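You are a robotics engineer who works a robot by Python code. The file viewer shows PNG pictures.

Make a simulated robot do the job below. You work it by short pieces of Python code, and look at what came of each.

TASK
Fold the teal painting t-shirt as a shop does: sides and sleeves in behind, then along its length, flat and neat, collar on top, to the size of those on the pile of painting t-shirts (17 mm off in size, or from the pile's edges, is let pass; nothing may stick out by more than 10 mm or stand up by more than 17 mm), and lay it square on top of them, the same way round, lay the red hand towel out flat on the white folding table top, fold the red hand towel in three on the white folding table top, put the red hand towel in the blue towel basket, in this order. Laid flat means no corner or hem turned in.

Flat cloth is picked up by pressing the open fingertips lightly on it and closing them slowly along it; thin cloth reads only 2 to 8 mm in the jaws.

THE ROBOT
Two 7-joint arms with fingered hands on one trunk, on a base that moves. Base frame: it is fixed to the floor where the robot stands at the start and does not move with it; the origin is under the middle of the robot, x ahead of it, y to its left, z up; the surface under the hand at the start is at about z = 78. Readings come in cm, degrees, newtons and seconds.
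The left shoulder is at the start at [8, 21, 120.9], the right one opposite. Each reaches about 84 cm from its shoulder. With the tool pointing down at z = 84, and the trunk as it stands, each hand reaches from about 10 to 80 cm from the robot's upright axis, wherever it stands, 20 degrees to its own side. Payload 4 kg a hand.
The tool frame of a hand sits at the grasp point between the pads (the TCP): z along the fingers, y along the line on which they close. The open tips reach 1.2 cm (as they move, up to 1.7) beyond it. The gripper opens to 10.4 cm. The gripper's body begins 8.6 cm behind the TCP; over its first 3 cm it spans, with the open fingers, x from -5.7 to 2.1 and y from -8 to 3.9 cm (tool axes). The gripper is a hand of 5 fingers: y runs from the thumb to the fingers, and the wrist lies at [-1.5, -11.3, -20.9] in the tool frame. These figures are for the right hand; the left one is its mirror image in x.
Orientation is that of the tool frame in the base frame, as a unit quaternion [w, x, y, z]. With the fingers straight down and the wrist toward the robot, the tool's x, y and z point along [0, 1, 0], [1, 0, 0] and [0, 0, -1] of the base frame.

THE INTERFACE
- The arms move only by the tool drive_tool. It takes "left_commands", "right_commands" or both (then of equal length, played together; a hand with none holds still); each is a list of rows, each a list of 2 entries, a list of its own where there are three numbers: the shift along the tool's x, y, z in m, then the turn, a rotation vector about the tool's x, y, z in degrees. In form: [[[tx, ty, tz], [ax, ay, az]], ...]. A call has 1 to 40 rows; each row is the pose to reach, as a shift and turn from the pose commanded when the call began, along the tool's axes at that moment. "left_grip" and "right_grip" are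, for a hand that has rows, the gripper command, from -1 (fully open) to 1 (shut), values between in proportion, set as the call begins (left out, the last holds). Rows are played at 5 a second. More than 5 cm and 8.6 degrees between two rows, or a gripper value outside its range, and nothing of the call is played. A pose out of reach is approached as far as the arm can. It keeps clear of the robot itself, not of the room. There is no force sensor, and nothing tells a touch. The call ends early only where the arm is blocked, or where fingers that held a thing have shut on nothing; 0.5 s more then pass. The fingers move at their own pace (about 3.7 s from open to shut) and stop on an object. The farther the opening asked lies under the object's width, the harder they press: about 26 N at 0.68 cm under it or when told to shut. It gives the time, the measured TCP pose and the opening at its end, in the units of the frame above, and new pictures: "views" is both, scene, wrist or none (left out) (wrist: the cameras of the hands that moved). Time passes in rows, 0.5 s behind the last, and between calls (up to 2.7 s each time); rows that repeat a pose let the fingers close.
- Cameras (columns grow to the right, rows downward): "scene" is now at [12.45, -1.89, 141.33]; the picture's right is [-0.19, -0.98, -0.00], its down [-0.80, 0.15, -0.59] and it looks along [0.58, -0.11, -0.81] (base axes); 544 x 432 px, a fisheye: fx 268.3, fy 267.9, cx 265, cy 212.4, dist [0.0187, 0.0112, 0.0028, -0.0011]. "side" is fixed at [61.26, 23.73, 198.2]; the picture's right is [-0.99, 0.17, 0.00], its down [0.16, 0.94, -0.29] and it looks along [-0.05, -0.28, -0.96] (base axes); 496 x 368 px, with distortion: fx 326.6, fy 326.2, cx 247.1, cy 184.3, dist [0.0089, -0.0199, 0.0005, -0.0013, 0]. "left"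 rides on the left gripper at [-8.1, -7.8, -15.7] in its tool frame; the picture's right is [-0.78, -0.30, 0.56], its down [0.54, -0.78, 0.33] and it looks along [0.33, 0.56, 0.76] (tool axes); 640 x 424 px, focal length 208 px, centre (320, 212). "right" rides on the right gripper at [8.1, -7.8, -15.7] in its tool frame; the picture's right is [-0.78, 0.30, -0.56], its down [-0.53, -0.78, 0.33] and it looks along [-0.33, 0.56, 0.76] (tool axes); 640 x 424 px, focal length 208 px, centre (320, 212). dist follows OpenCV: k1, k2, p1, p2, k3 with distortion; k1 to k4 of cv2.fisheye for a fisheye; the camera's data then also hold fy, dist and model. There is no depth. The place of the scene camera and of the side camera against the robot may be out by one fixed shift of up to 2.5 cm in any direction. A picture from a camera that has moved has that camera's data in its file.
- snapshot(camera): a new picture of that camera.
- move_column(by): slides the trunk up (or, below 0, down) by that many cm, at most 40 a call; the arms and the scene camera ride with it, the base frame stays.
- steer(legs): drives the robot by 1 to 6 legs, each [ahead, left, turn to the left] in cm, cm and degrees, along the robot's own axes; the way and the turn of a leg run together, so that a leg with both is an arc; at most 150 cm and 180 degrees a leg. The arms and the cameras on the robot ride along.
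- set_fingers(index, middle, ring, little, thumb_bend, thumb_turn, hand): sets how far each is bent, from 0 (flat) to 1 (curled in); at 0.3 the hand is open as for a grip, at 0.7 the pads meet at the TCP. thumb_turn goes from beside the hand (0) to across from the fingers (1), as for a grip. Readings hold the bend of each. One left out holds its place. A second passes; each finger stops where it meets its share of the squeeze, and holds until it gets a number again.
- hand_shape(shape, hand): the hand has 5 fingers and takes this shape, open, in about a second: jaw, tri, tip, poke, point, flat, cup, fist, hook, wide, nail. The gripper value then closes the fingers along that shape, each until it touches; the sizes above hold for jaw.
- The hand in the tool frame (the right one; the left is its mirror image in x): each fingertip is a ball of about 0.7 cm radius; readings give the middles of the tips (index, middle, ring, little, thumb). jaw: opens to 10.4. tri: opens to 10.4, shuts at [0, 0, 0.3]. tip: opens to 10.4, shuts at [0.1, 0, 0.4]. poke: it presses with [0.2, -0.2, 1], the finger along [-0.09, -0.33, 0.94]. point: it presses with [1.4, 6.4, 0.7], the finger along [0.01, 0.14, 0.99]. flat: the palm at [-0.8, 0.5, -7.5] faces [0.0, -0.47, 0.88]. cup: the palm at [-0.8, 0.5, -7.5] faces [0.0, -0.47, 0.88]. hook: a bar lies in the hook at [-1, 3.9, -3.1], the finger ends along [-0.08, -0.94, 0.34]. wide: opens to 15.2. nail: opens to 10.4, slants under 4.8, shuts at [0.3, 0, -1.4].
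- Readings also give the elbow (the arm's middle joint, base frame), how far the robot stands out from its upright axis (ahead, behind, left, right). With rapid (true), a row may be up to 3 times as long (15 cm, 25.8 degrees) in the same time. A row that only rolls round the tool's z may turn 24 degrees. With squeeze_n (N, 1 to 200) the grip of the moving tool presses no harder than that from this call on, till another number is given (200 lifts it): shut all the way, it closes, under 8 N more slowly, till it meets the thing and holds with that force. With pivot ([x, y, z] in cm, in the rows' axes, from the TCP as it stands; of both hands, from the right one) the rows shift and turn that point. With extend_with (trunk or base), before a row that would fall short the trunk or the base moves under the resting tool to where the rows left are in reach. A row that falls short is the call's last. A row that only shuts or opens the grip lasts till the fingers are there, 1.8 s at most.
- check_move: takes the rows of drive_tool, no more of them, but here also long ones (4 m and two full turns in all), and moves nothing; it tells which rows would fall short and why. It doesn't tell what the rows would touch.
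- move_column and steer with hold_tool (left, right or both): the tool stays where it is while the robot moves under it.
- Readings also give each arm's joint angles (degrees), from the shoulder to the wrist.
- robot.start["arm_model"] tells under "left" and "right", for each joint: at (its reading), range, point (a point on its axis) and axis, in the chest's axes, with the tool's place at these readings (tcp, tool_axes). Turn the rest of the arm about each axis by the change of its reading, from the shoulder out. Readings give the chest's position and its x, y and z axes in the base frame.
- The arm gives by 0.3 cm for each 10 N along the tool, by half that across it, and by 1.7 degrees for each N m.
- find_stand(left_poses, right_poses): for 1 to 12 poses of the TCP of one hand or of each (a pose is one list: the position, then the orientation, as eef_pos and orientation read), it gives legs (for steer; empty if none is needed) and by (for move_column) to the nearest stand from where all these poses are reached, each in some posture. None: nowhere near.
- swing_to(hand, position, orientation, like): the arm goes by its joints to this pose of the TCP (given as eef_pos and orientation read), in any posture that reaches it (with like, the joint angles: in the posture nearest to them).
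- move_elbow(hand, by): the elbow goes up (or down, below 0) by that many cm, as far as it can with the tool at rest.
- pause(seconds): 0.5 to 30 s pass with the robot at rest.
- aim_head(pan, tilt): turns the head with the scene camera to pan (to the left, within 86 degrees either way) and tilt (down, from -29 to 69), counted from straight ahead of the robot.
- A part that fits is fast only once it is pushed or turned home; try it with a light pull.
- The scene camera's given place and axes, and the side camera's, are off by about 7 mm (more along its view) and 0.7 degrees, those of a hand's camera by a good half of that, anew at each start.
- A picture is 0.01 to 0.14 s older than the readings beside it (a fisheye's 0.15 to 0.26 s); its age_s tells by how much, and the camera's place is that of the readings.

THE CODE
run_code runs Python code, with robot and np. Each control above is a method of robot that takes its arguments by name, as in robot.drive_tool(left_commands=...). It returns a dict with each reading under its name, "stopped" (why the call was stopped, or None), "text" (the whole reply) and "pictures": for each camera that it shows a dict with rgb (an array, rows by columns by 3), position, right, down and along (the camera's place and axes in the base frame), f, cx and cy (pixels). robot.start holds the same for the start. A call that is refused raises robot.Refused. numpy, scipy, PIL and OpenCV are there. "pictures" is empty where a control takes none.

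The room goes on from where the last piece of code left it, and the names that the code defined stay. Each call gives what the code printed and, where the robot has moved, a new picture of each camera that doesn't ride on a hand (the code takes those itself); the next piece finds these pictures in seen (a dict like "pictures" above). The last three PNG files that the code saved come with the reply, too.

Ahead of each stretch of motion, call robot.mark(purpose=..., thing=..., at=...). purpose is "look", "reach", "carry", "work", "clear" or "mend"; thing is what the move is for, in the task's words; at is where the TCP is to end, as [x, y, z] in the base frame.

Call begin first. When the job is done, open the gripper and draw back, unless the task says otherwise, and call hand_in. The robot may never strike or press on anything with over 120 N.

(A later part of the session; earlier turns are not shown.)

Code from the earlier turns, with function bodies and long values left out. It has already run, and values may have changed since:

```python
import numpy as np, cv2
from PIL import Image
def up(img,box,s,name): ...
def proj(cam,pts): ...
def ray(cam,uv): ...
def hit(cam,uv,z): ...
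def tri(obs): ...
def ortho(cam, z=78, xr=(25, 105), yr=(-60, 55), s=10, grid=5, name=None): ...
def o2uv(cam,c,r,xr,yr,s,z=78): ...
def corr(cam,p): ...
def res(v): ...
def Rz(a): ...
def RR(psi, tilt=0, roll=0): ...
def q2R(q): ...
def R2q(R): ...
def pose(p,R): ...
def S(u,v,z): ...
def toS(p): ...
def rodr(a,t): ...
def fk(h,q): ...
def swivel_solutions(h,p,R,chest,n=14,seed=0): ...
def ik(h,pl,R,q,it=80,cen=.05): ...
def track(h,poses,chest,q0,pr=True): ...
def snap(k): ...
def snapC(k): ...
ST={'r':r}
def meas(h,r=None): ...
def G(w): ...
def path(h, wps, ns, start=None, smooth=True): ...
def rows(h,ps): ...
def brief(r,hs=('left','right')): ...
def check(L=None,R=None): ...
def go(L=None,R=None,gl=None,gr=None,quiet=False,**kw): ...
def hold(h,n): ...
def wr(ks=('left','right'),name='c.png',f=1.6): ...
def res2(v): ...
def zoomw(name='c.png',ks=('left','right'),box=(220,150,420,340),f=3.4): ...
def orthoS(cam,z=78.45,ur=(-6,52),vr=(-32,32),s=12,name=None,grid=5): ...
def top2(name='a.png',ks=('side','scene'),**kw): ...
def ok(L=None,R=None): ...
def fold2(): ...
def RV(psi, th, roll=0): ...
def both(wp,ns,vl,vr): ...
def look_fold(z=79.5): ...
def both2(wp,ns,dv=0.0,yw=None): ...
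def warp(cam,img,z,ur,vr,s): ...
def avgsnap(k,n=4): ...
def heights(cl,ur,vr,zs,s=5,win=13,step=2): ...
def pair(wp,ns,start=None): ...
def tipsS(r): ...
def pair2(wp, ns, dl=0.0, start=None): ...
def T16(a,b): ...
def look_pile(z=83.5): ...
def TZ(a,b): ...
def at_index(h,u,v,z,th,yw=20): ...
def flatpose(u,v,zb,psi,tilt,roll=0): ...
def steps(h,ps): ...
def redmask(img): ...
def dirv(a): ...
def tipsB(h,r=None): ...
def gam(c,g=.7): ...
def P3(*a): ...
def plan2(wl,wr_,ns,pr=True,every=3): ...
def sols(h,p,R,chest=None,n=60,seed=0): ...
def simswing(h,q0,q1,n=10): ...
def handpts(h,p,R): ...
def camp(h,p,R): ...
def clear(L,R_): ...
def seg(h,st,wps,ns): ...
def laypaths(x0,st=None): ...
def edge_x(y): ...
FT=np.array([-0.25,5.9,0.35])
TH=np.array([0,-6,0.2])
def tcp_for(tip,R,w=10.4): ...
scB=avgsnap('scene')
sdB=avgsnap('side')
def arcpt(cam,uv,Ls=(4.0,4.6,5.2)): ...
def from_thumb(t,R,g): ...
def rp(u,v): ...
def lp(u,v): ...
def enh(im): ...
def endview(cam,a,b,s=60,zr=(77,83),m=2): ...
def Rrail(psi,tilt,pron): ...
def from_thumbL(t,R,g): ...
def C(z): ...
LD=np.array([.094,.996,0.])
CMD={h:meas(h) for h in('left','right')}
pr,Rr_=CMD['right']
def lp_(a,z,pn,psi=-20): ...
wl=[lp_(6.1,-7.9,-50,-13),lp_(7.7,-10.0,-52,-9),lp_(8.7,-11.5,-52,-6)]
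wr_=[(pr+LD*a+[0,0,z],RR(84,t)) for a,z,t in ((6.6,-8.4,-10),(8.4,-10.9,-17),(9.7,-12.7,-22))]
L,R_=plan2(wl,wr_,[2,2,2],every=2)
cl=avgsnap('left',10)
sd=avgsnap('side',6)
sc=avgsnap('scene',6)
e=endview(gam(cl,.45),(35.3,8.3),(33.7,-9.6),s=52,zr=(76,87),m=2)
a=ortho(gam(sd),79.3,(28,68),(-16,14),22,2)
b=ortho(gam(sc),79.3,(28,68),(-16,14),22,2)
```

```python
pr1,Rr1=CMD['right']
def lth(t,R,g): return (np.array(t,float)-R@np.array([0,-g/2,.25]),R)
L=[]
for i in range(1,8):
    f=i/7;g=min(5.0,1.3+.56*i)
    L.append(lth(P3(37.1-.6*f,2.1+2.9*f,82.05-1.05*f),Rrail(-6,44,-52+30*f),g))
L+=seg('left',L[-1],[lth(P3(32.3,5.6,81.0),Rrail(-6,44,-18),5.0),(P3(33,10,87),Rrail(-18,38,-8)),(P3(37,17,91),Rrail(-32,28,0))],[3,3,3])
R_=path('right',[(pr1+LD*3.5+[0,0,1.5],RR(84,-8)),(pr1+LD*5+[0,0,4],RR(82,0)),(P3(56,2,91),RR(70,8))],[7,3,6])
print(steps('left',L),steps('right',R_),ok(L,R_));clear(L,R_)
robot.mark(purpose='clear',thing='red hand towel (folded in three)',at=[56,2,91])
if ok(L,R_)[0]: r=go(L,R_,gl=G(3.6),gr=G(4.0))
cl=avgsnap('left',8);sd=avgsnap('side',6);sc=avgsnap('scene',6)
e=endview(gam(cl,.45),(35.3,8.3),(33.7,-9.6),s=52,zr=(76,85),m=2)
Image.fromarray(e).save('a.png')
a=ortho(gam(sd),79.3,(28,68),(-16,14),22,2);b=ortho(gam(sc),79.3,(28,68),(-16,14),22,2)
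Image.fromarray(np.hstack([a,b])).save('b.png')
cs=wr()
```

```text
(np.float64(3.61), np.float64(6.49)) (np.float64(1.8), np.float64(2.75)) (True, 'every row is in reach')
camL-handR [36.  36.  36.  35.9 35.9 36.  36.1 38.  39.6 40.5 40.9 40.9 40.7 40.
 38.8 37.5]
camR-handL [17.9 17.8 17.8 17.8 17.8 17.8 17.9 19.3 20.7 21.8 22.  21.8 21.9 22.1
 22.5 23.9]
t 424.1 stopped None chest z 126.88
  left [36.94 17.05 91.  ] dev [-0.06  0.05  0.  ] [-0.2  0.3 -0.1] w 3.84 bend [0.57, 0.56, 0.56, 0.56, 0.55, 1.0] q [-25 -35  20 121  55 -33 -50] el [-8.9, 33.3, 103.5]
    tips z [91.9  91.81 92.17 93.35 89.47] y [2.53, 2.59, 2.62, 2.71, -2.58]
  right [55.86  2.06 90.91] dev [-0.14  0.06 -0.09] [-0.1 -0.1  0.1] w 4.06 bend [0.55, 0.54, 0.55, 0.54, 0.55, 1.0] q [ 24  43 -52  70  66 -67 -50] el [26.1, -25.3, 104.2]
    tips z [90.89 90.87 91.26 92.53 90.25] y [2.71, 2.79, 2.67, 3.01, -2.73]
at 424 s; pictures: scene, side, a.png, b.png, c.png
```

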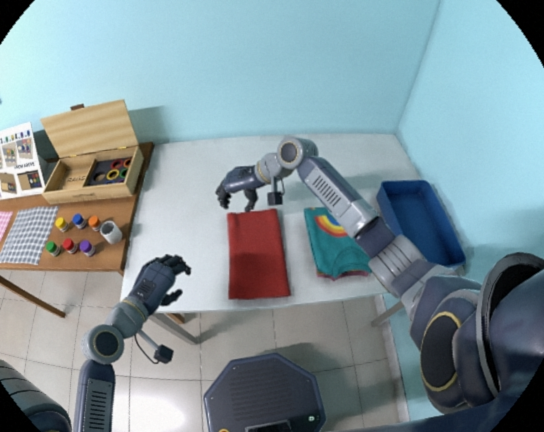

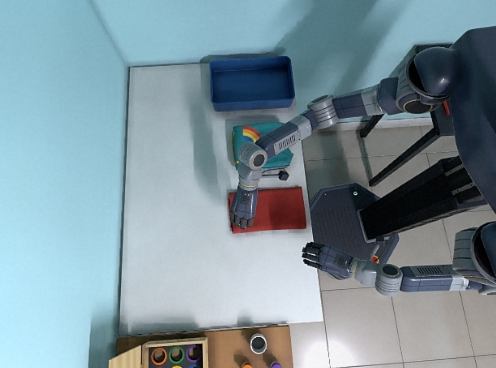

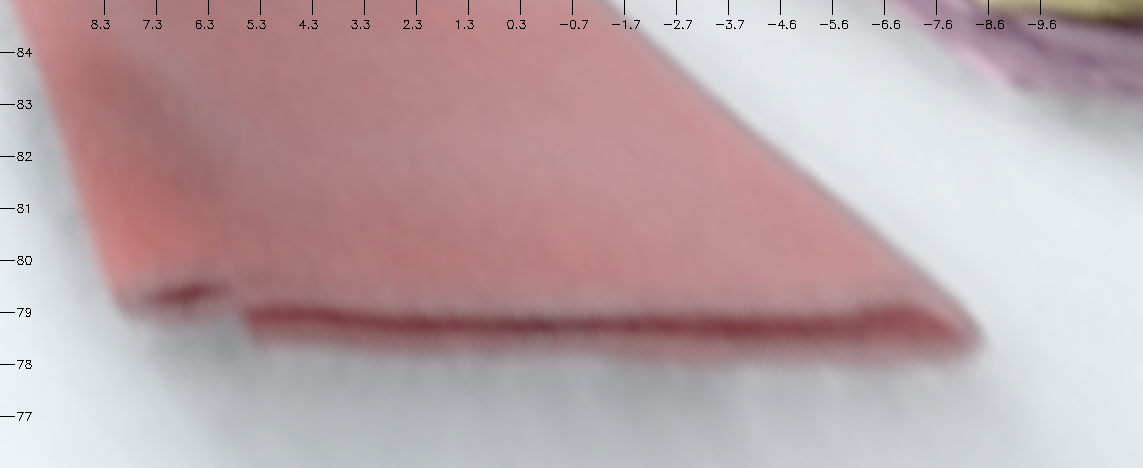

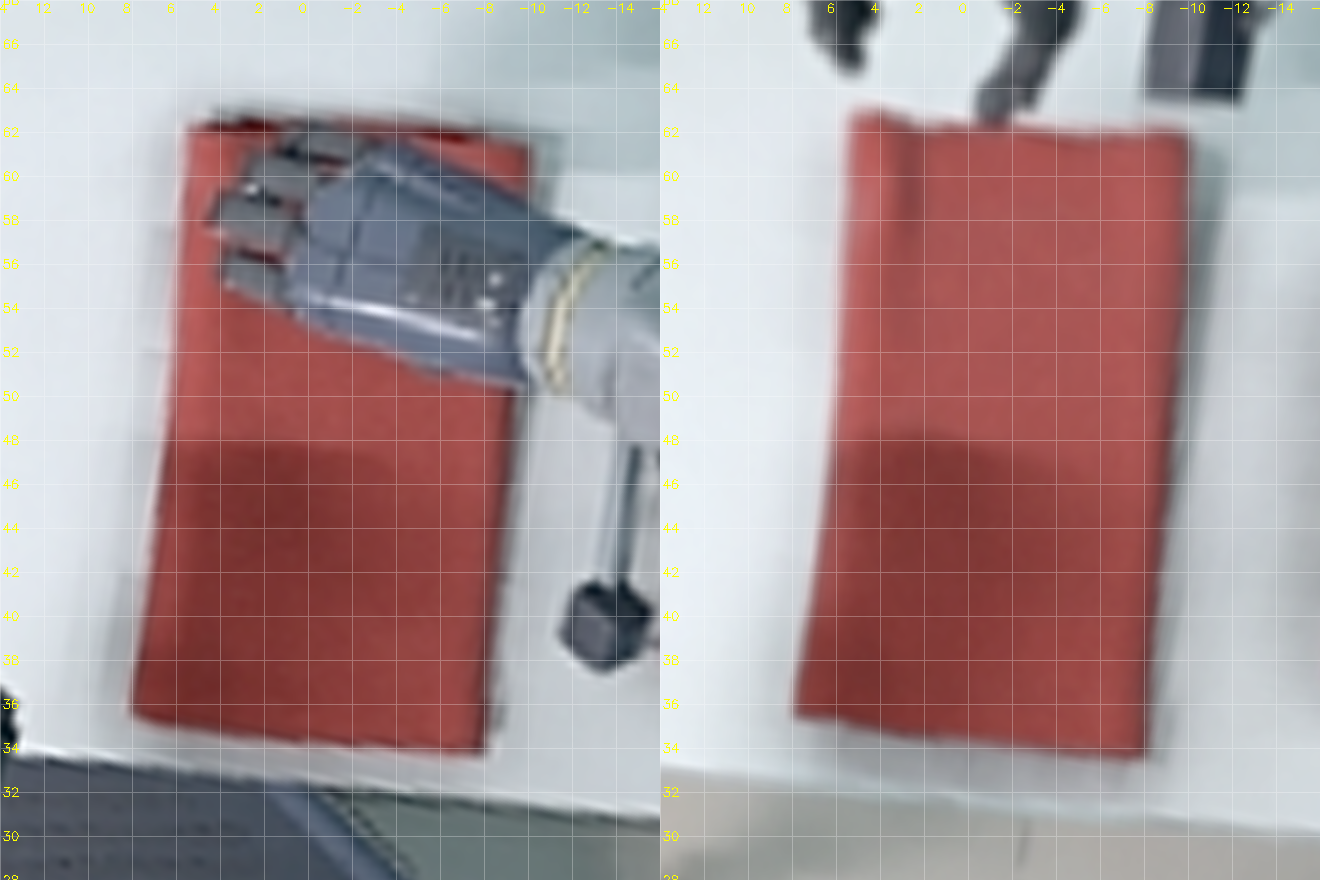

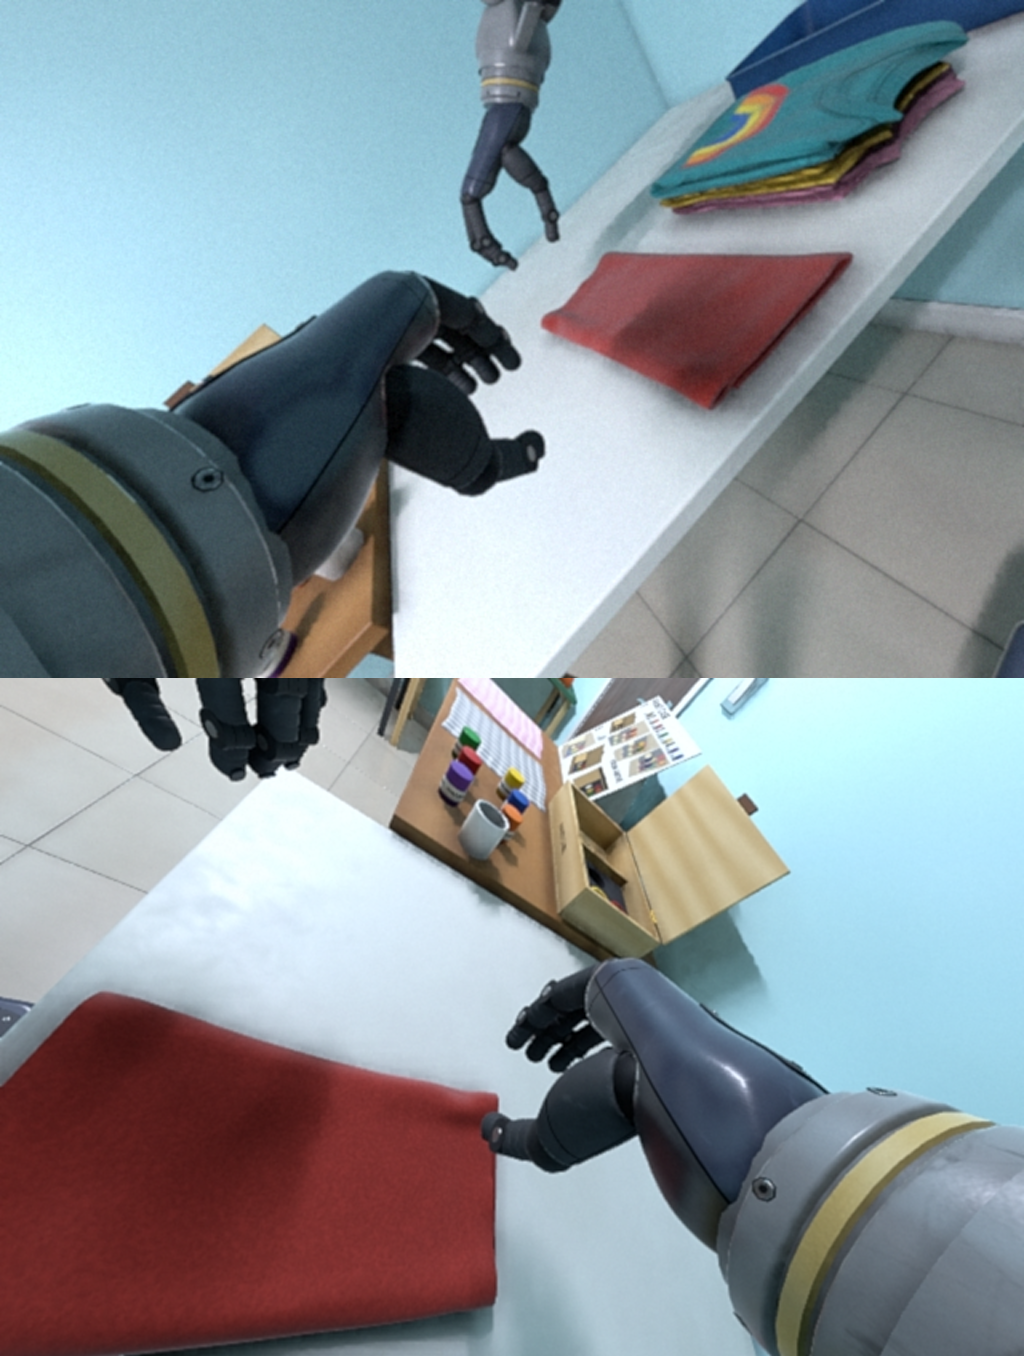

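```python
A=cv2.resize(gam(scB,.55)['rgb'][155:285,370:490],None,fx=7,fy=7,interpolation=cv2.INTER_CUBIC)
B=cv2.resize(gam(sdB,.55)['rgb'][45:125,200:305],None,fx=9,fy=9,interpolation=cv2.INTER_CUBIC)
Image.fromarray(A).save('a.png');Image.fromarray(B).save('b.png')
print(scB['position'],sdB['position'])
```

```text
[ 12.78688979   2.53780382 140.86473105] [ 60.37386872  23.71660006 199.08619417]
at 424 s; pictures: a.png, b.png
```

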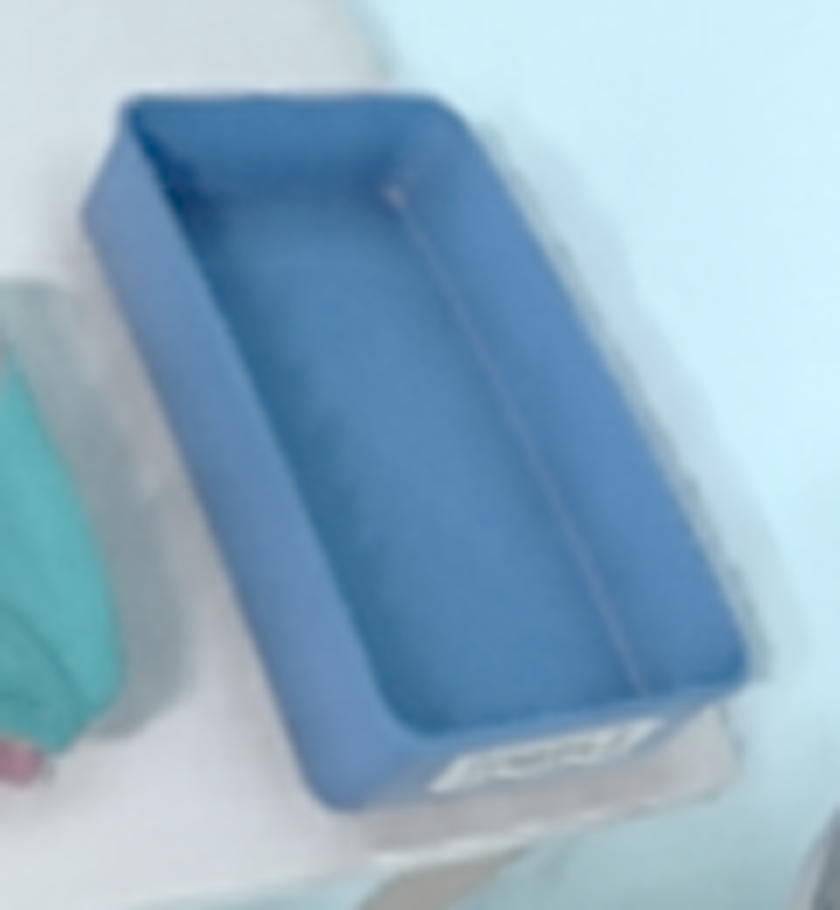

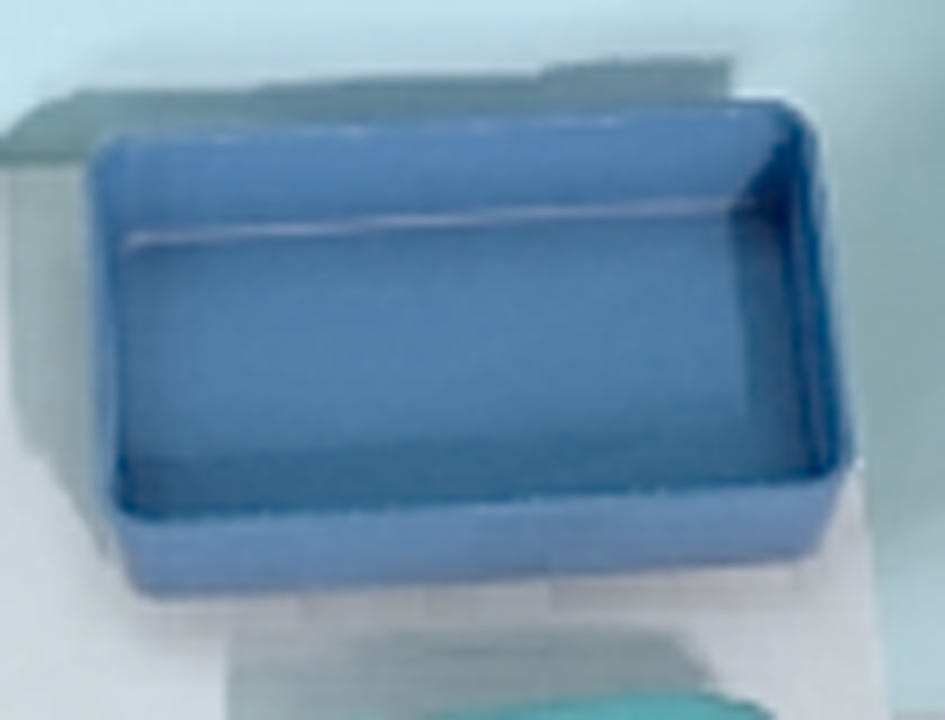

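```python
def sp(u,v): return (370+(u+.5)/7-.5,155+(v+.5)/7-.5)
def dp(u,v): return (200+(u+.5)/9-.5,45+(v+.5)/9-.5)
for nm,a,b in (('rim far-left',sp(122,100),dp(112,515)),('rim far-right',sp(455,100),dp(92,145)),('rim near-right',sp(748,680),dp(805,108)),('rim near-left',sp(398,735),dp(846,470)),
               ('floor far-right',sp(392,192),dp(128,242)),('foot far-left',sp(85,210),dp(140,592)),('foot near-left',sp(325,805),dp(812,552))):
    X,e=tri([(scB,a),(sdB,b)]);print(nm,X.round(1),e, 'side@78.3',hit(sdB,b,78.3).round(1))
print(hit(sdB,dp(762,202),78.4).round(1))
ims=[ortho(gam(c,.55),z,(22,70),(-72,-36),14,2) for c,z in ((sdB,78.4),(scB,78.4))]
ims2=[ortho(gam(c,.55),z,(22,70),(-72,-36),14,2) for c,z in ((sdB,87),(scB,87))]
Image.fromarray(np.vstack([np.hstack(ims),np.hstack(ims2)])).save('a.png')
```

```text
rim far-left [ 62.2 -46.2  85.2] [array([ 0.3, -0.1]), array([-0. ,  0.2])] side@78.3 [ 62.3 -50.5  78.3]
rim far-right [ 60.4 -66.   84.6] [array([-0.3,  0.1]), array([ 0.1, -0.3])] side@78.3 [ 60.5 -70.8  78.3]
rim near-right [ 27.9 -62.1  84.9] [array([ 0.7, -0. ]), array([-0.2,  0.5])] side@78.3 [ 25.9 -67.3  78.3]
rim near-left [ 30.1 -42.8  85.5] [array([ 0.9, -0.1]), array([-0.1,  0.6])] side@78.3 [ 28.1 -47.3  78.3]
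floor far-right [ 59.5 -64.5  79. ] [array([ 0.2, -0. ]), array([-0. ,  0.2])] side@78.3 [ 59.5 -65.1  78.3]
foot far-left [ 61.6 -46.3  78.3] [array([0., 0.]), array([0., 0.])] side@78.3 [ 61.6 -46.3  78.3]
foot near-left [ 30.5 -43.4  78.1] [array([-0.1,  0. ]), array([ 0. , -0.1])] side@78.3 [ 30.6 -43.3  78.3]
[ 29.1 -62.3  78.4]
at 424 s; pictures: a.png
```

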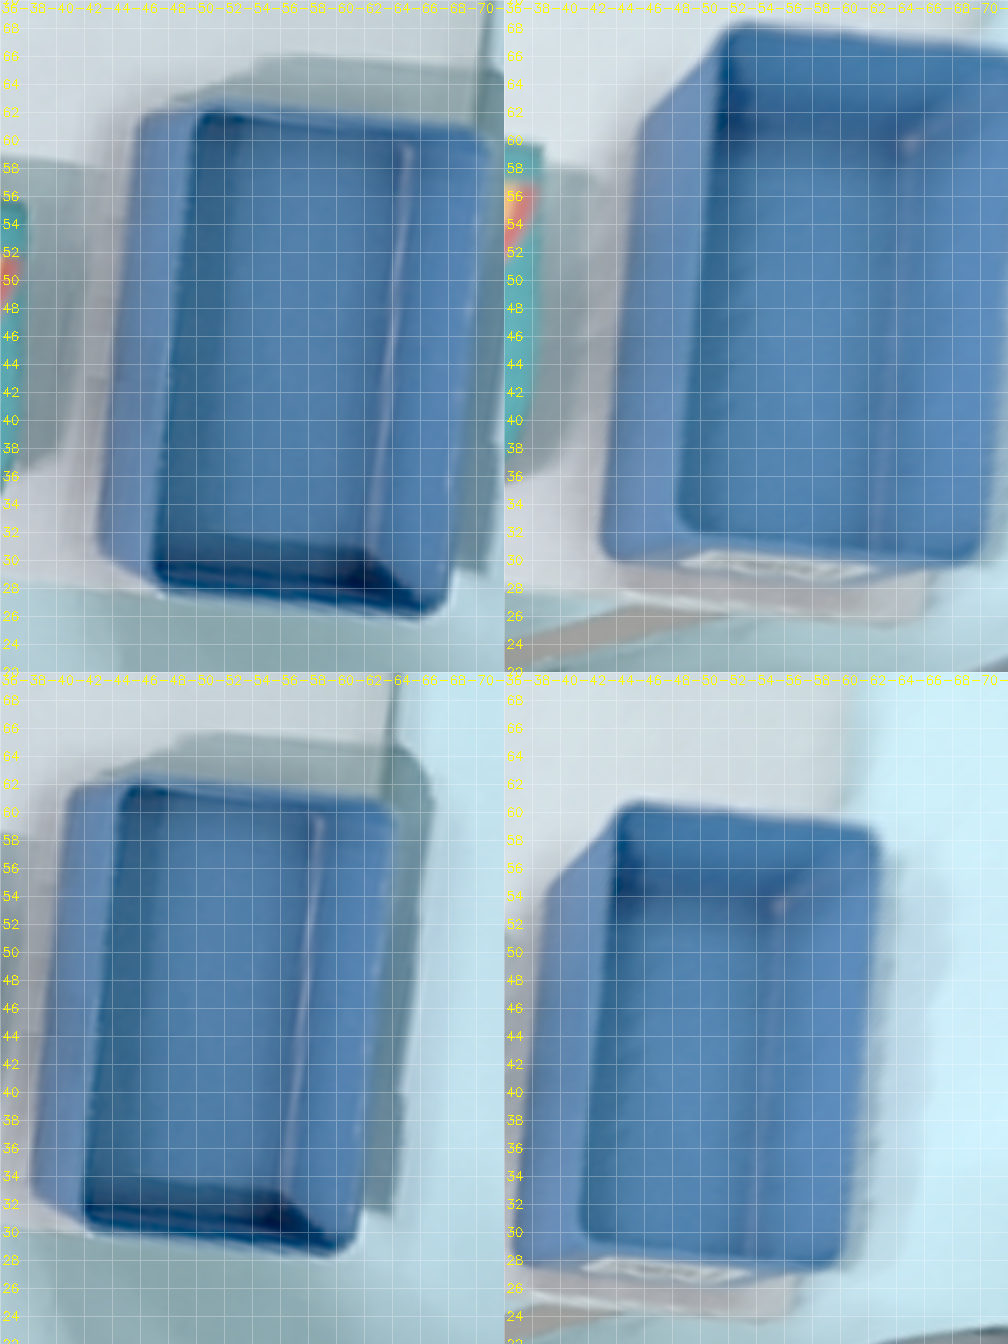

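```python
ch=np.array(ST['r']['chest position'])
Rs=RR(0,47)
f0=P3(39.5,-0.55,79.45);p0=tcp_for(f0,Rs);print(p0,p0+Rs@TH)
Ap=path('right',[(P3(43,-1,90.5),RR(28,30)),(p0+[-1.1,0,5.6],Rs),(p0+[-.4,0,1.4],Rs),(p0,Rs)],[7,6,3,2])
print(steps('right',Ap),ok(None,Ap))
for p,R in Ap[7:]: print(np.round(p+R@TH,1),np.round(p+R@FT,1))
q=track('right',Ap[1::2],ch,ST['r']['right_joint angles'])
BX=dirv(-5.5);BC=P3(45.2,-54.2,0)
def bp(u,z,v=0): return BC+BX*u+dirv(84.5)*v+[0,0,z]
st=(P3(31.5,.2,80.4),Rs)
car=seg('right',st,[(P3(33,0,88),RR(6,42)),(P3(40,-1,98),RR(12,34)),(P3(45,-4,107),RR(12,28)),(P3(40,-27,112),RR(4,28)),(bp(-21,109),RR(-5,28)),(bp(-14,103),RR(-5.5,20)),(bp(-5,95),RR(-5.5,8)),(bp(7,81.5),RR(-5.5,-12))],[3,3,3,4,4,2,2,3])
for dz in (0,-6):
    print('trunk',ch[2]+dz);track('right',car[1::2],ch+[0,0,dz],q)
```

```text
[35.22023588 -0.3        75.37371259] [31.27451646 -0.3        70.8491907 ]
(np.float64(2.65), np.float64(6.74)) (True, 'every row is in reach')
[36.7 -2.9 86.5] [46.   0.9 92.8]
[34.7 -2.4 84.9] [44.   0.6 91.7]
[32.9 -1.8 82.8] [42.1  0.3 90.1]
[31.4 -1.3 80.6] [40.3  0.1 88.3]
[30.4 -0.7 78.4] [39.  -0.2 86.6]
[30.2 -0.3 76.4] [38.4 -0.6 85. ]
[30.3 -0.3 74.9] [38.5 -0.6 83.5]
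[30.6 -0.3 73.4] [38.8 -0.6 82. ]
[30.9 -0.3 72.2] [39.1 -0.6 80.9]
[31.1 -0.3 71.4] [39.3 -0.6 80. ]
[31.3 -0.3 70.8] [39.5 -0.6 79.4]
r [52.  1. 91.] err 0.0 [ 38  28 -58  88  54 -61 -41] elbow [ 18. -25. 100.] margin 54@6
r [48. -0. 91.] err 0.0 [ 45   4 -51 102  40 -59 -46] elbow [  8. -18.  97.] margin 44@4
r [45. -1. 91.] err 0.0 [ 38 -17 -36 111  37 -49 -55] elbow [ -0. -10.  99.] margin 36@4
r [41. -1. 90.] err 0.0 [ 21 -31 -24 113  41 -26 -58] elbow [ -7. -11. 102.] margin 33@4
r [37. -1. 87.] err 0.0 [ -6 -36 -17 106  58  10 -66] elbow [-10. -18. 104.] margin 29@2
r [35. -0. 83.] err 0.0 [-20 -32 -22  91  58  43 -58] elbow [ -8. -23. 102.] margin 33@2
r [34. -0. 79.] err 0.0 [-19 -27 -27  79  57  55 -51] elbow [ -5. -22. 101.] margin 39@2
r [35. -0. 77.] err 0.0 [-17 -23 -28  71  55  57 -47] elbow [ -4. -21. 100.] margin 42@2
r [35. -0. 75.] err 0.0 [-15 -21 -29  67  53  57 -44] elbow [ -3. -20. 100.] margin 44@2
trunk 126.88
r [32.  0. 85.] err 0.0 [-24 -36 -24  97  64  47 -64] elbow [ -8. -24. 104.] margin 30@2
r [35. -0. 91.] err 0.0 [-22 -38 -20 114  85  33 -90] elbow [-10. -24. 104.] margin 28@2
r [40. -1. 98.] err 0.0 [ -66  -27   19  128  136   49 -125] elbow [  2. -30. 101.] margin 19@4
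r [ 44.  -3. 105.] err 0.9 [ -75   -9   47  133  164   63 -161] elbow [  6. -21.  97.] margin 0@5
r [ 45.  -7. 109.] err 7.3 [ -18    4    5  139  164   77 -172] elbow [  9. -16.  97.] margin 0@5
r [ 42. -20. 112.] err 27.2 [ -37   -8   67  147  164   84 -172] elbow [  4. -17.  97.] margin 0@4
r [ 36. -34. 112.] err 7.1 [ -48  -65   97  129  -95   47 -172] elbow [-11. -35. 114.] margin 0@7
r [ 26. -49. 110.] err 18.5 [ -51  -46  130  101  -86   82 -172] elbow [ -6. -31. 105.] margin 0@7
r [ 27. -53. 107.] err 19.7 [ -52  -50  124   93  -88   76 -172] elbow [ -6. -32. 107.] margin 0@7
r [ 36. -53.  99.] err 16.2 [ -63  -61  102   86  -92   55 -172] elbow [ -5. -38. 112.] margin 0@7
r [ 44. -54.  91.] err 13.5 [ -88  -66   91   65  -94   47 -172] elbow [  5. -43. 115.] margin 0@2
r [ 52. -55.  82.] err 25.2 [-107  -65   99   20  -87   48 -172] elbow [ 15. -42. 114.] margin 0@1
trunk 120.88
r [32.  0. 85.] err 0.0 [-27 -39 -26 110  72  47 -78] elbow [ -9. -26.  99.] margin 27@2
r [35. -0. 91.] err 0.0 [ -34  -36  -18  125  101   43 -107] elbow [ -7. -27.  98.] margin 21@4
r [40. -1. 98.] err 0.0 [ -71  -21   26  136  146   60 -140] elbow [  4. -27.  93.] margin 10@4
r [ 44.  -3. 105.] err 2.2 [ -13    9  -13  137  164   81 -171] elbow [ 11. -16.  91.] margin 0@5
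r [ 45.  -7. 109.] err 8.1 [  -8   23   -4  141  164   98 -172] elbow [ 18. -15.  93.] margin 0@5
r [ 42. -20. 112.] err 23.8 [   3   26   27  147  164  111 -172] elbow [ 20. -16.  93.] margin 0@4
r [ 36. -34. 112.] err 41.5 [  13   24   66  147  164  115 -172] elbow [ 20. -17.  93.] margin 0@4
r [ 26. -49. 110.] err 57.0 [  25   23   98  147  164  115 -172] elbow [ 20. -19.  94.] margin 0@4
r [ 27. -53. 107.] err 61.8 [ -21  -27  132  147  164  115 -172] elbow [ -4. -19.  94.] margin 0@4
r [ 36. -53.  99.] err 52.1 [ -36  -33  120  147  164   89 -172] elbow [ -5. -24.  95.] margin 0@4
r [ 44. -54.  91.] err 39.5 [ -76  -40  127  116  164   79 -172] elbow [  3. -33.  97.] margin 0@5
r [ 52. -55.  82.] err 32.9 [-107  -44  146   74  164   71 -172] elbow [ 13. -35.  98.] margin 0@1
at 424 s; pictures: scene, side
```

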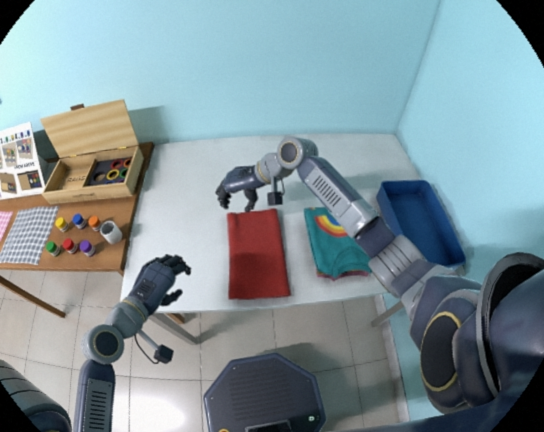

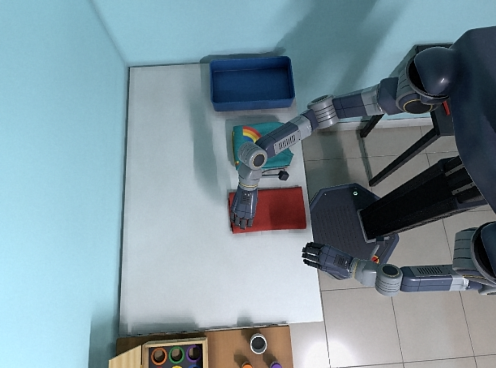

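```python
def carry(psi,y1,tl=34,z1=92,x1=36):
    return seg('right',st,[(P3(32.5,0,85.5),RR(psi*.45,43)),(P3(x1,y1,z1),RR(psi,tl)),(P3(43,y1-1,101),RR(psi*.8,30)),(P3(45,-8,108),RR(psi*.4,26)),(P3(39,-30,112),RR(0,26)),(bp(-20,109),RR(-5,26)),(bp(-14,103),RR(-5.5,20)),(bp(-5,95),RR(-5.5,8)),(bp(7,82),RR(-5.5,-10))],[3,4,3,2,3,3,1,2,3])
pre=Ap[1::2]+[(P3(33,0,77.5),Rs),st]
for psi,y1,tl in ((10,-1,30),(20,-1,34),(20,-4,30),(28,-1,34),(35,-2,32),(15,-5,25)):
    c=carry(psi,y1,tl)
    print(psi,y1,tl,ok(None,pre+c)[1][:230])
q,e=ik('right',bp(7,82)-ch,RR(-5.5,-10),[60,30,-40,40,20,-40,20]);print(q.round(),e)
q,e=ik('right',bp(7,82)-ch+[0,0,8],RR(-5.5,-10),[60,30,-40,40,20,-40,20]);print(q.round(),e)
q,e=ik('right',bp(-20,109)-ch+[0,0,8],RR(-5.5,26),q);print(q.round(),e)
```

```text
10 -1 30 right hand would fall short: row 23, 24, 25, 26, 27, 28, 29, 30, 31, 32, 33, 34, 35 (row 23: joint 5 at its end (1 is at the shoulder); short by 2.4 cm and 1.0 degrees; another posture of the arm reaches the last pose; with extend
20 -1 34 every row is in reach
20 -4 30 every row is in reach
28 -1 34 every row is in reach
35 -2 32 every row is in reach
15 -5 25 every row is in reach
[ 55.  58. -37.  22.  50. -56. -44.] 6.039477327115517e-14
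[ 60.  60. -39.  37.  48. -68. -35.] 3.540256595367061e-14
[  95.   47.   -1.   98.   74. -110.  -38.] 3.6981602881718126e-14
at 424 s; pictures: scene, side
```

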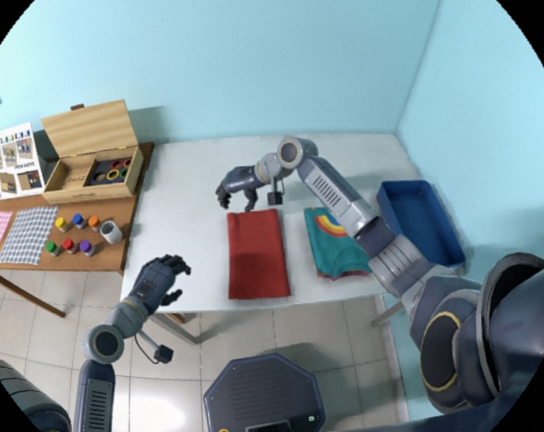

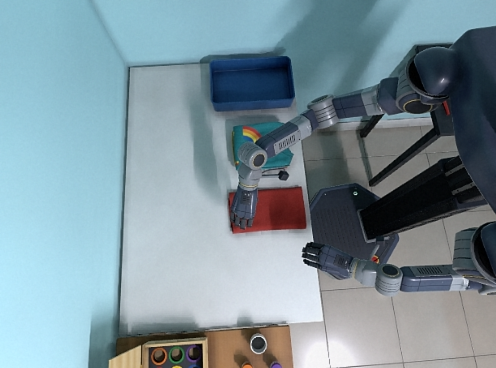

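```python
Rs=RR(2,47)
f0=P3(39.4,-0.5,79.5);p0=tcp_for(f0,Rs);print(p0,p0+Rs@TH)
Ap=path('right',[(P3(43,-1,90.5),RR(28,30)),(p0+[-1.1,0,5.6],Rs),(p0+[-.4,0,1.4],Rs),(p0,Rs)],[7,6,3,2])
robot.mark(purpose='reach',thing='red hand towel',at=[float(v) for v in p0.round(1)])
print(steps('right',Ap),ok(None,Ap))
if ok(None,Ap)[0]: r=go(None,Ap,gr=-1)
print(tipsB('right'));cs=wr()
```

```text
[35.11411812 -0.39951391 75.42371259] [31.17080233 -0.53721753 70.8991907 ]
(np.float64(2.65), np.float64(6.74)) (True, 'every row is in reach')
t 429.0 stopped None chest z 126.91
  right [34.97 -0.47 75.53] dev [-0.14 -0.07  0.11] [ 0.  -0.2 -0. ] w 9.8 bend [0.29, 0.3, 0.3, 0.31, 0.35, 0.97] q [ -7 -25 -28  68  42  52 -38] el [-5.1, -18.7, 100.4]
    tips z [79.68 79.63 79.8  81.06 71.13] y [5.93, 5.94, 5.81, 5.73, -5.95]
[[39.2  0.3 79.7]
 [39.3 -1.5 79.6]
 [39.  -3.1 79.8]
 [37.6 -4.6 81.1]
 [31.  -0.6 71.1]]
at 430 s; pictures: scene, side, c.png
```

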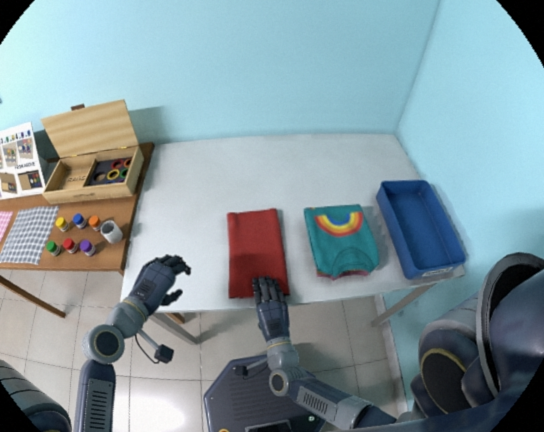

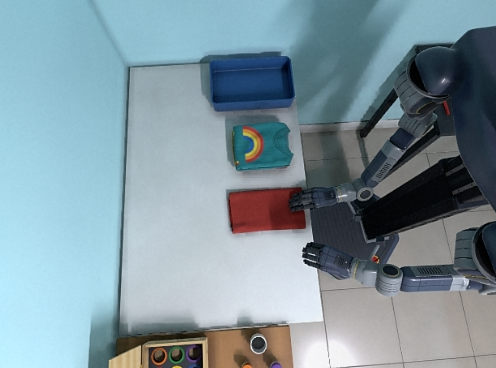

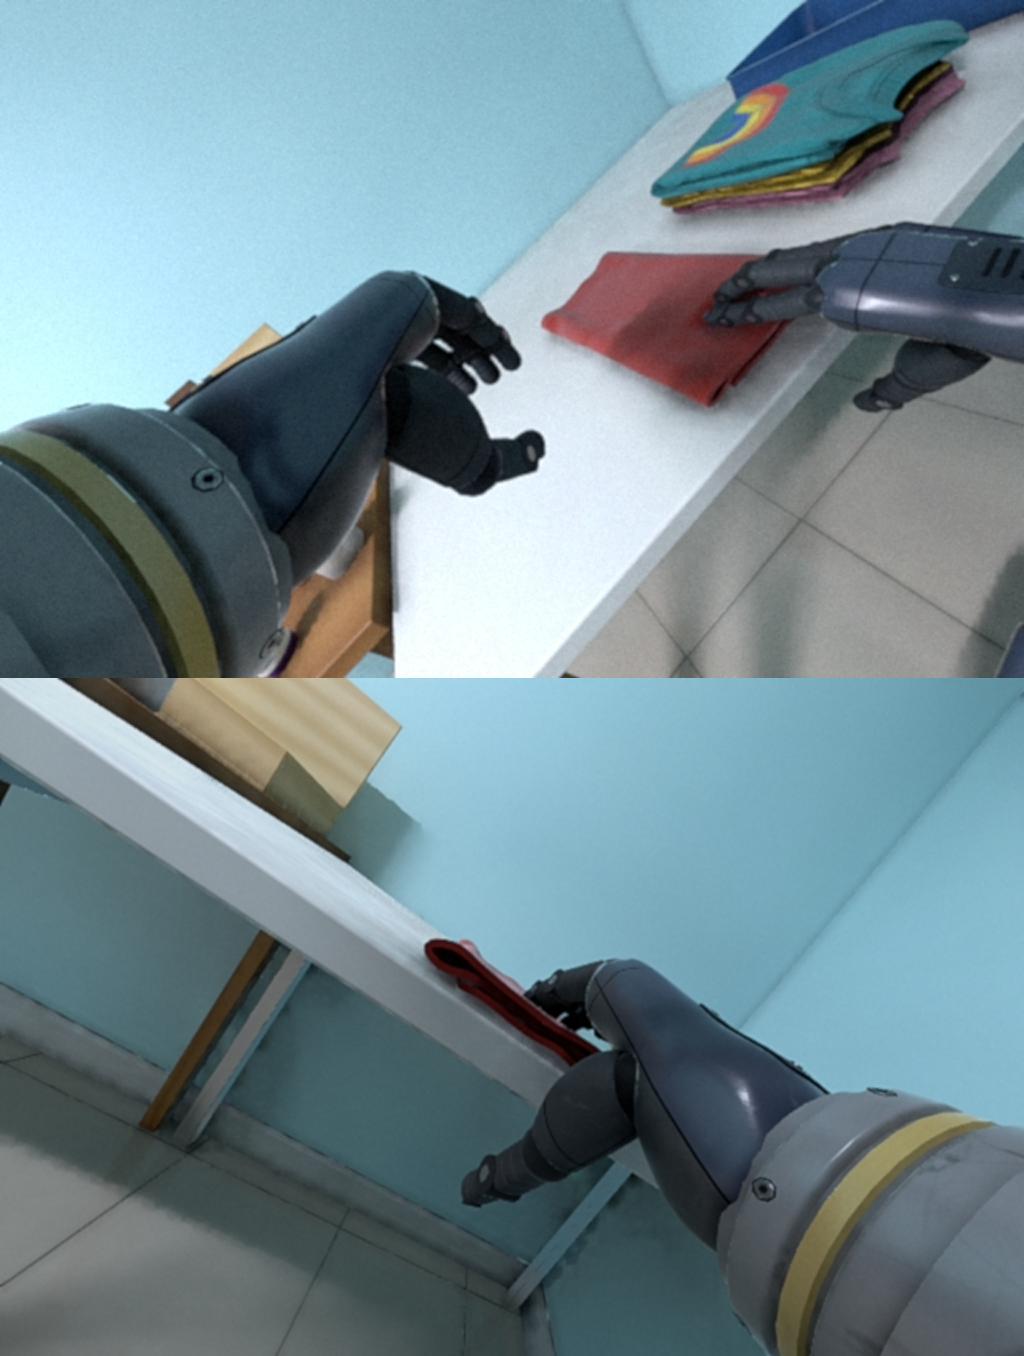

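```python
B_=[]
for i in range(1,15):
    g=max(4.5,11.9-.56*i);f=(11.9-g)/7.4;zf=79.5+.3*f
    z=zf-g*np.sin(np.radians(47))+.05;x=np.interp(f,[0,.5,1],[31.15,31.0,30.55])
    B_.append((from_thumb(P3(x,-.54+.6*f,z),Rs,g),Rs))
print(steps('right',B_),ok(None,B_))
robot.mark(purpose='reach',thing='red hand towel',at=[float(v) for v in B_[-1][0].round(1)])
if ok(None,B_)[0]: r=go(None,B_,gr=G(3.0))
print(tipsB('right'));cs=wr()
sd=avgsnap('side',4);ortho(gam(sd),79.3,(22,62),(-16,14),22,2,'a.png');
```

```text
(np.float64(0.35), np.float64(0.0)) (True, 'every row is in reach')
t 435.6 stopped None chest z 126.91
  right [3.175e+01 6.000e-02 7.844e+01] dev [-0.19 -0.05  0.06] [ 0.  -0.1  0.1] w 2.55 bend [0.6, 0.6, 0.55, 0.63, 0.63, 1.0] q [ -7 -32 -29  76  41  52 -42] el [-8.4, -19.2, 102.4]
    tips z [79.79 79.66 80.36 80.66 77.22] y [2.17, 2.0, 2.62, 1.89, -1.41]
[[33.5  0.8 79.8]
 [33.4 -1.  79.7]
 [33.6 -2.7 80.4]
 [32.3 -4.2 80.7]
 [31.   0.  77.2]]
at 436 s; pictures: scene, side, c.png, a.png
```

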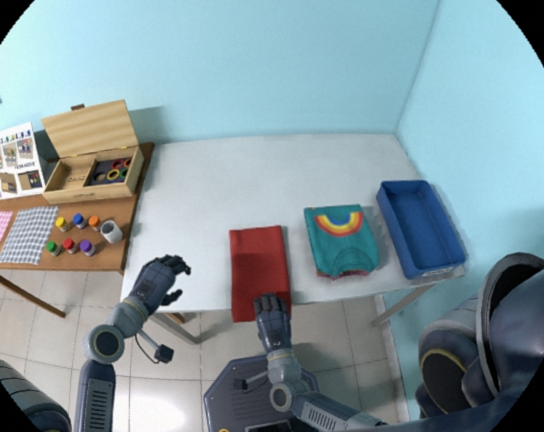

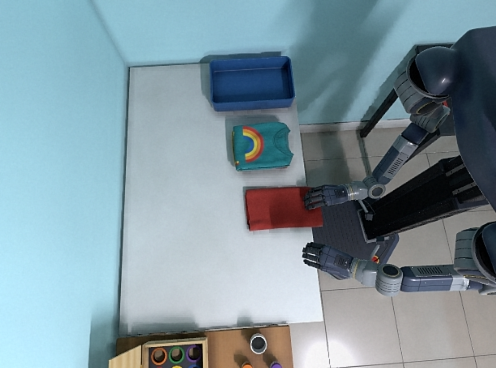

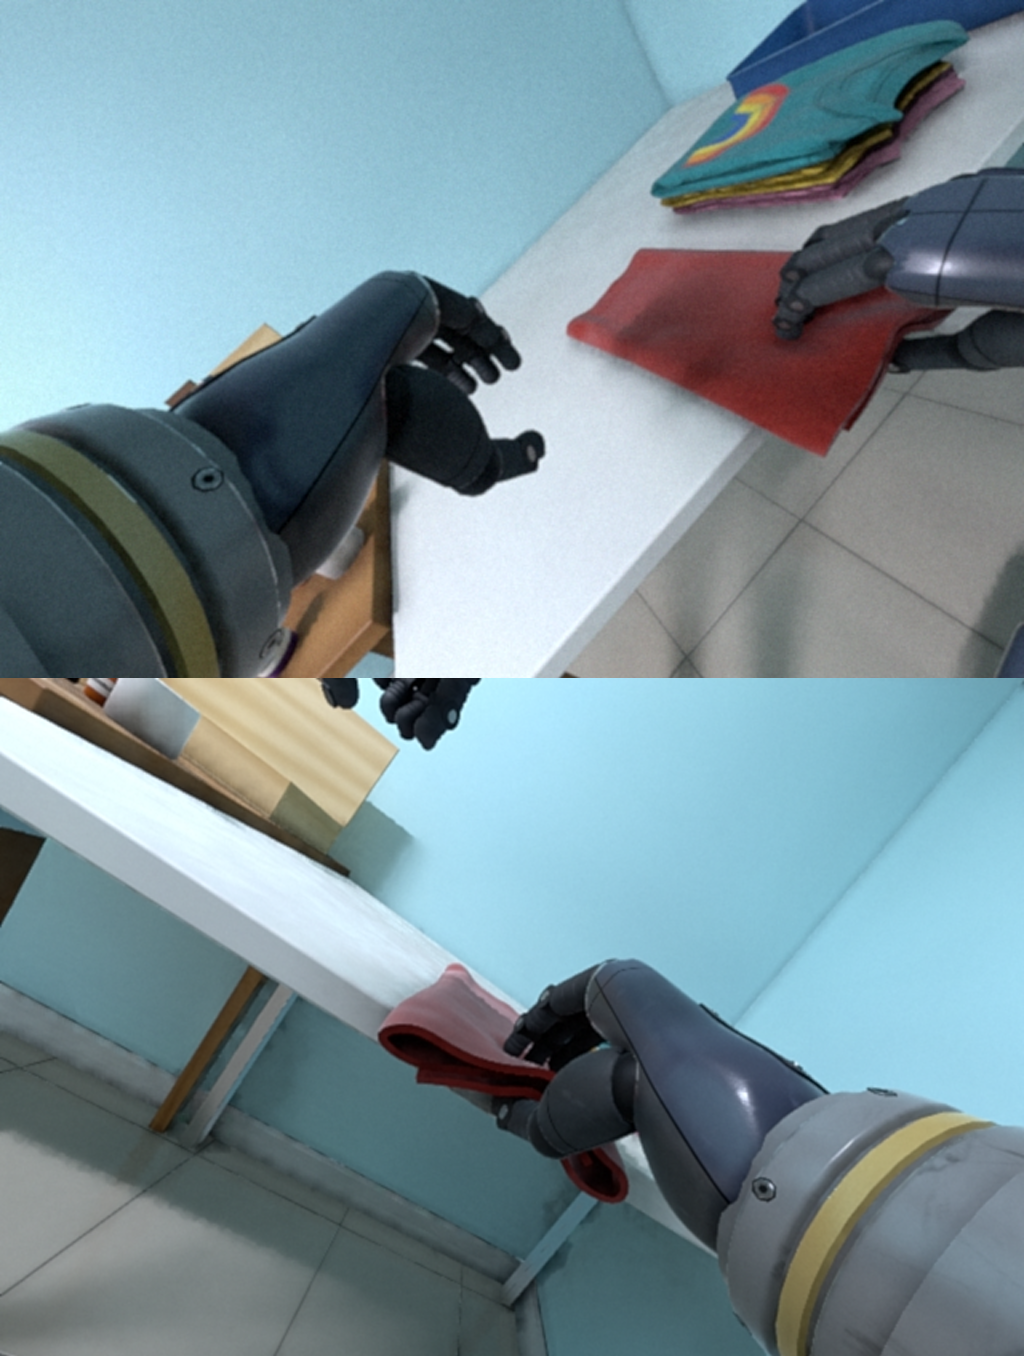

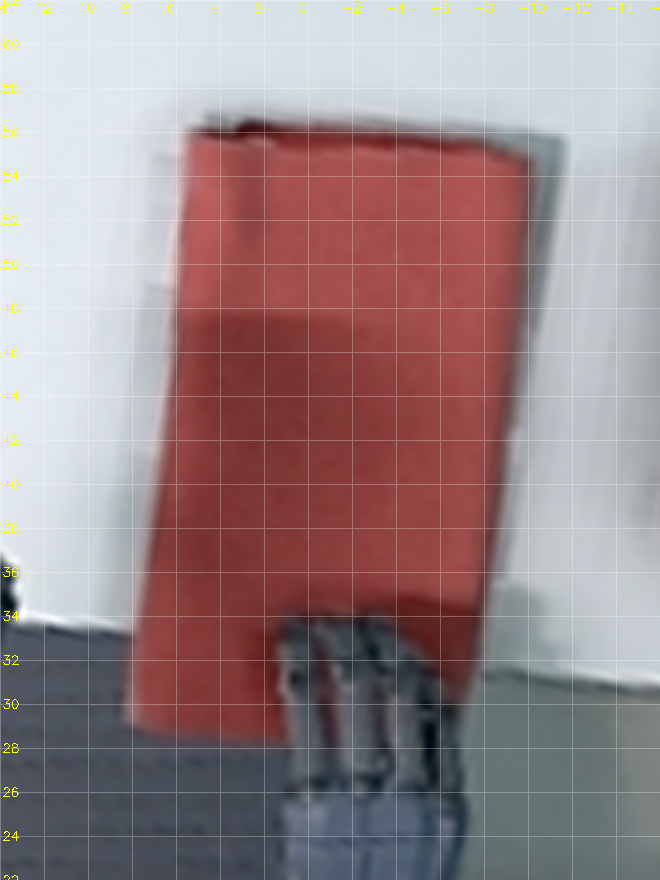

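```python
pc=P3(31.5,0.15,80.4)
C_=path('right',[(pc,Rs),(pc,Rs)],[3,3],smooth=False)
if ok(None,C_)[0]: r=go(None,C_,gr=1)
print(tipsB('right'));cs=wr()
def lift(psi,y1,tl):
    return path('right',[(P3(32.5,0,85.5),RR(psi*.5,43)),(P3(36,y1,92),RR(psi,tl)),(P3(43,y1-.5,101),RR(psi*.8,30)),(P3(46,-3,110),RR(psi*.5,27)),(P3(44,-16,113),RR(4,26)),(P3(36,-35,113),RR(-2,26)),(bp(-19,111),RR(-5.5,26))],[3,4,4,4,5,6,7])
for a in ((18,-1,33),(22,-1,33),(26,-1,33)):
    U_=lift(*a);print(a,steps('right',U_),ok(None,U_))
```

```text
t 438.2 stopped None chest z 126.91
  right [31.41  0.09 80.33] dev [-0.09 -0.06 -0.07] [0.1 0.1 0.1] w 1.46 bend [0.64, 0.64, 0.63, 0.67, 0.77, 1.0] q [ -7 -35 -29  82  41  50 -44] el [-9.6, -19.3, 103.3]
    tips z [81.26 81.13 81.56 82.1  80.09] y [1.58, 1.48, 1.68, 1.22, -0.39]
[[32.7  0.7 81.3]
 [32.8 -0.9 81.1]
 [32.6 -2.6 81.6]
 [31.5 -4.3 82.1]
 [31.1  0.1 80.1]]
(18, -1, 33) (np.float64(3.66), np.float64(3.36)) (True, 'every row is in reach')
(22, -1, 33) (np.float64(3.66), np.float64(3.71)) (True, 'every row is in reach')
(26, -1, 33) (np.float64(3.66), np.float64(4.1)) (True, 'every row is in reach')
at 438 s; pictures: scene, side, c.png
```

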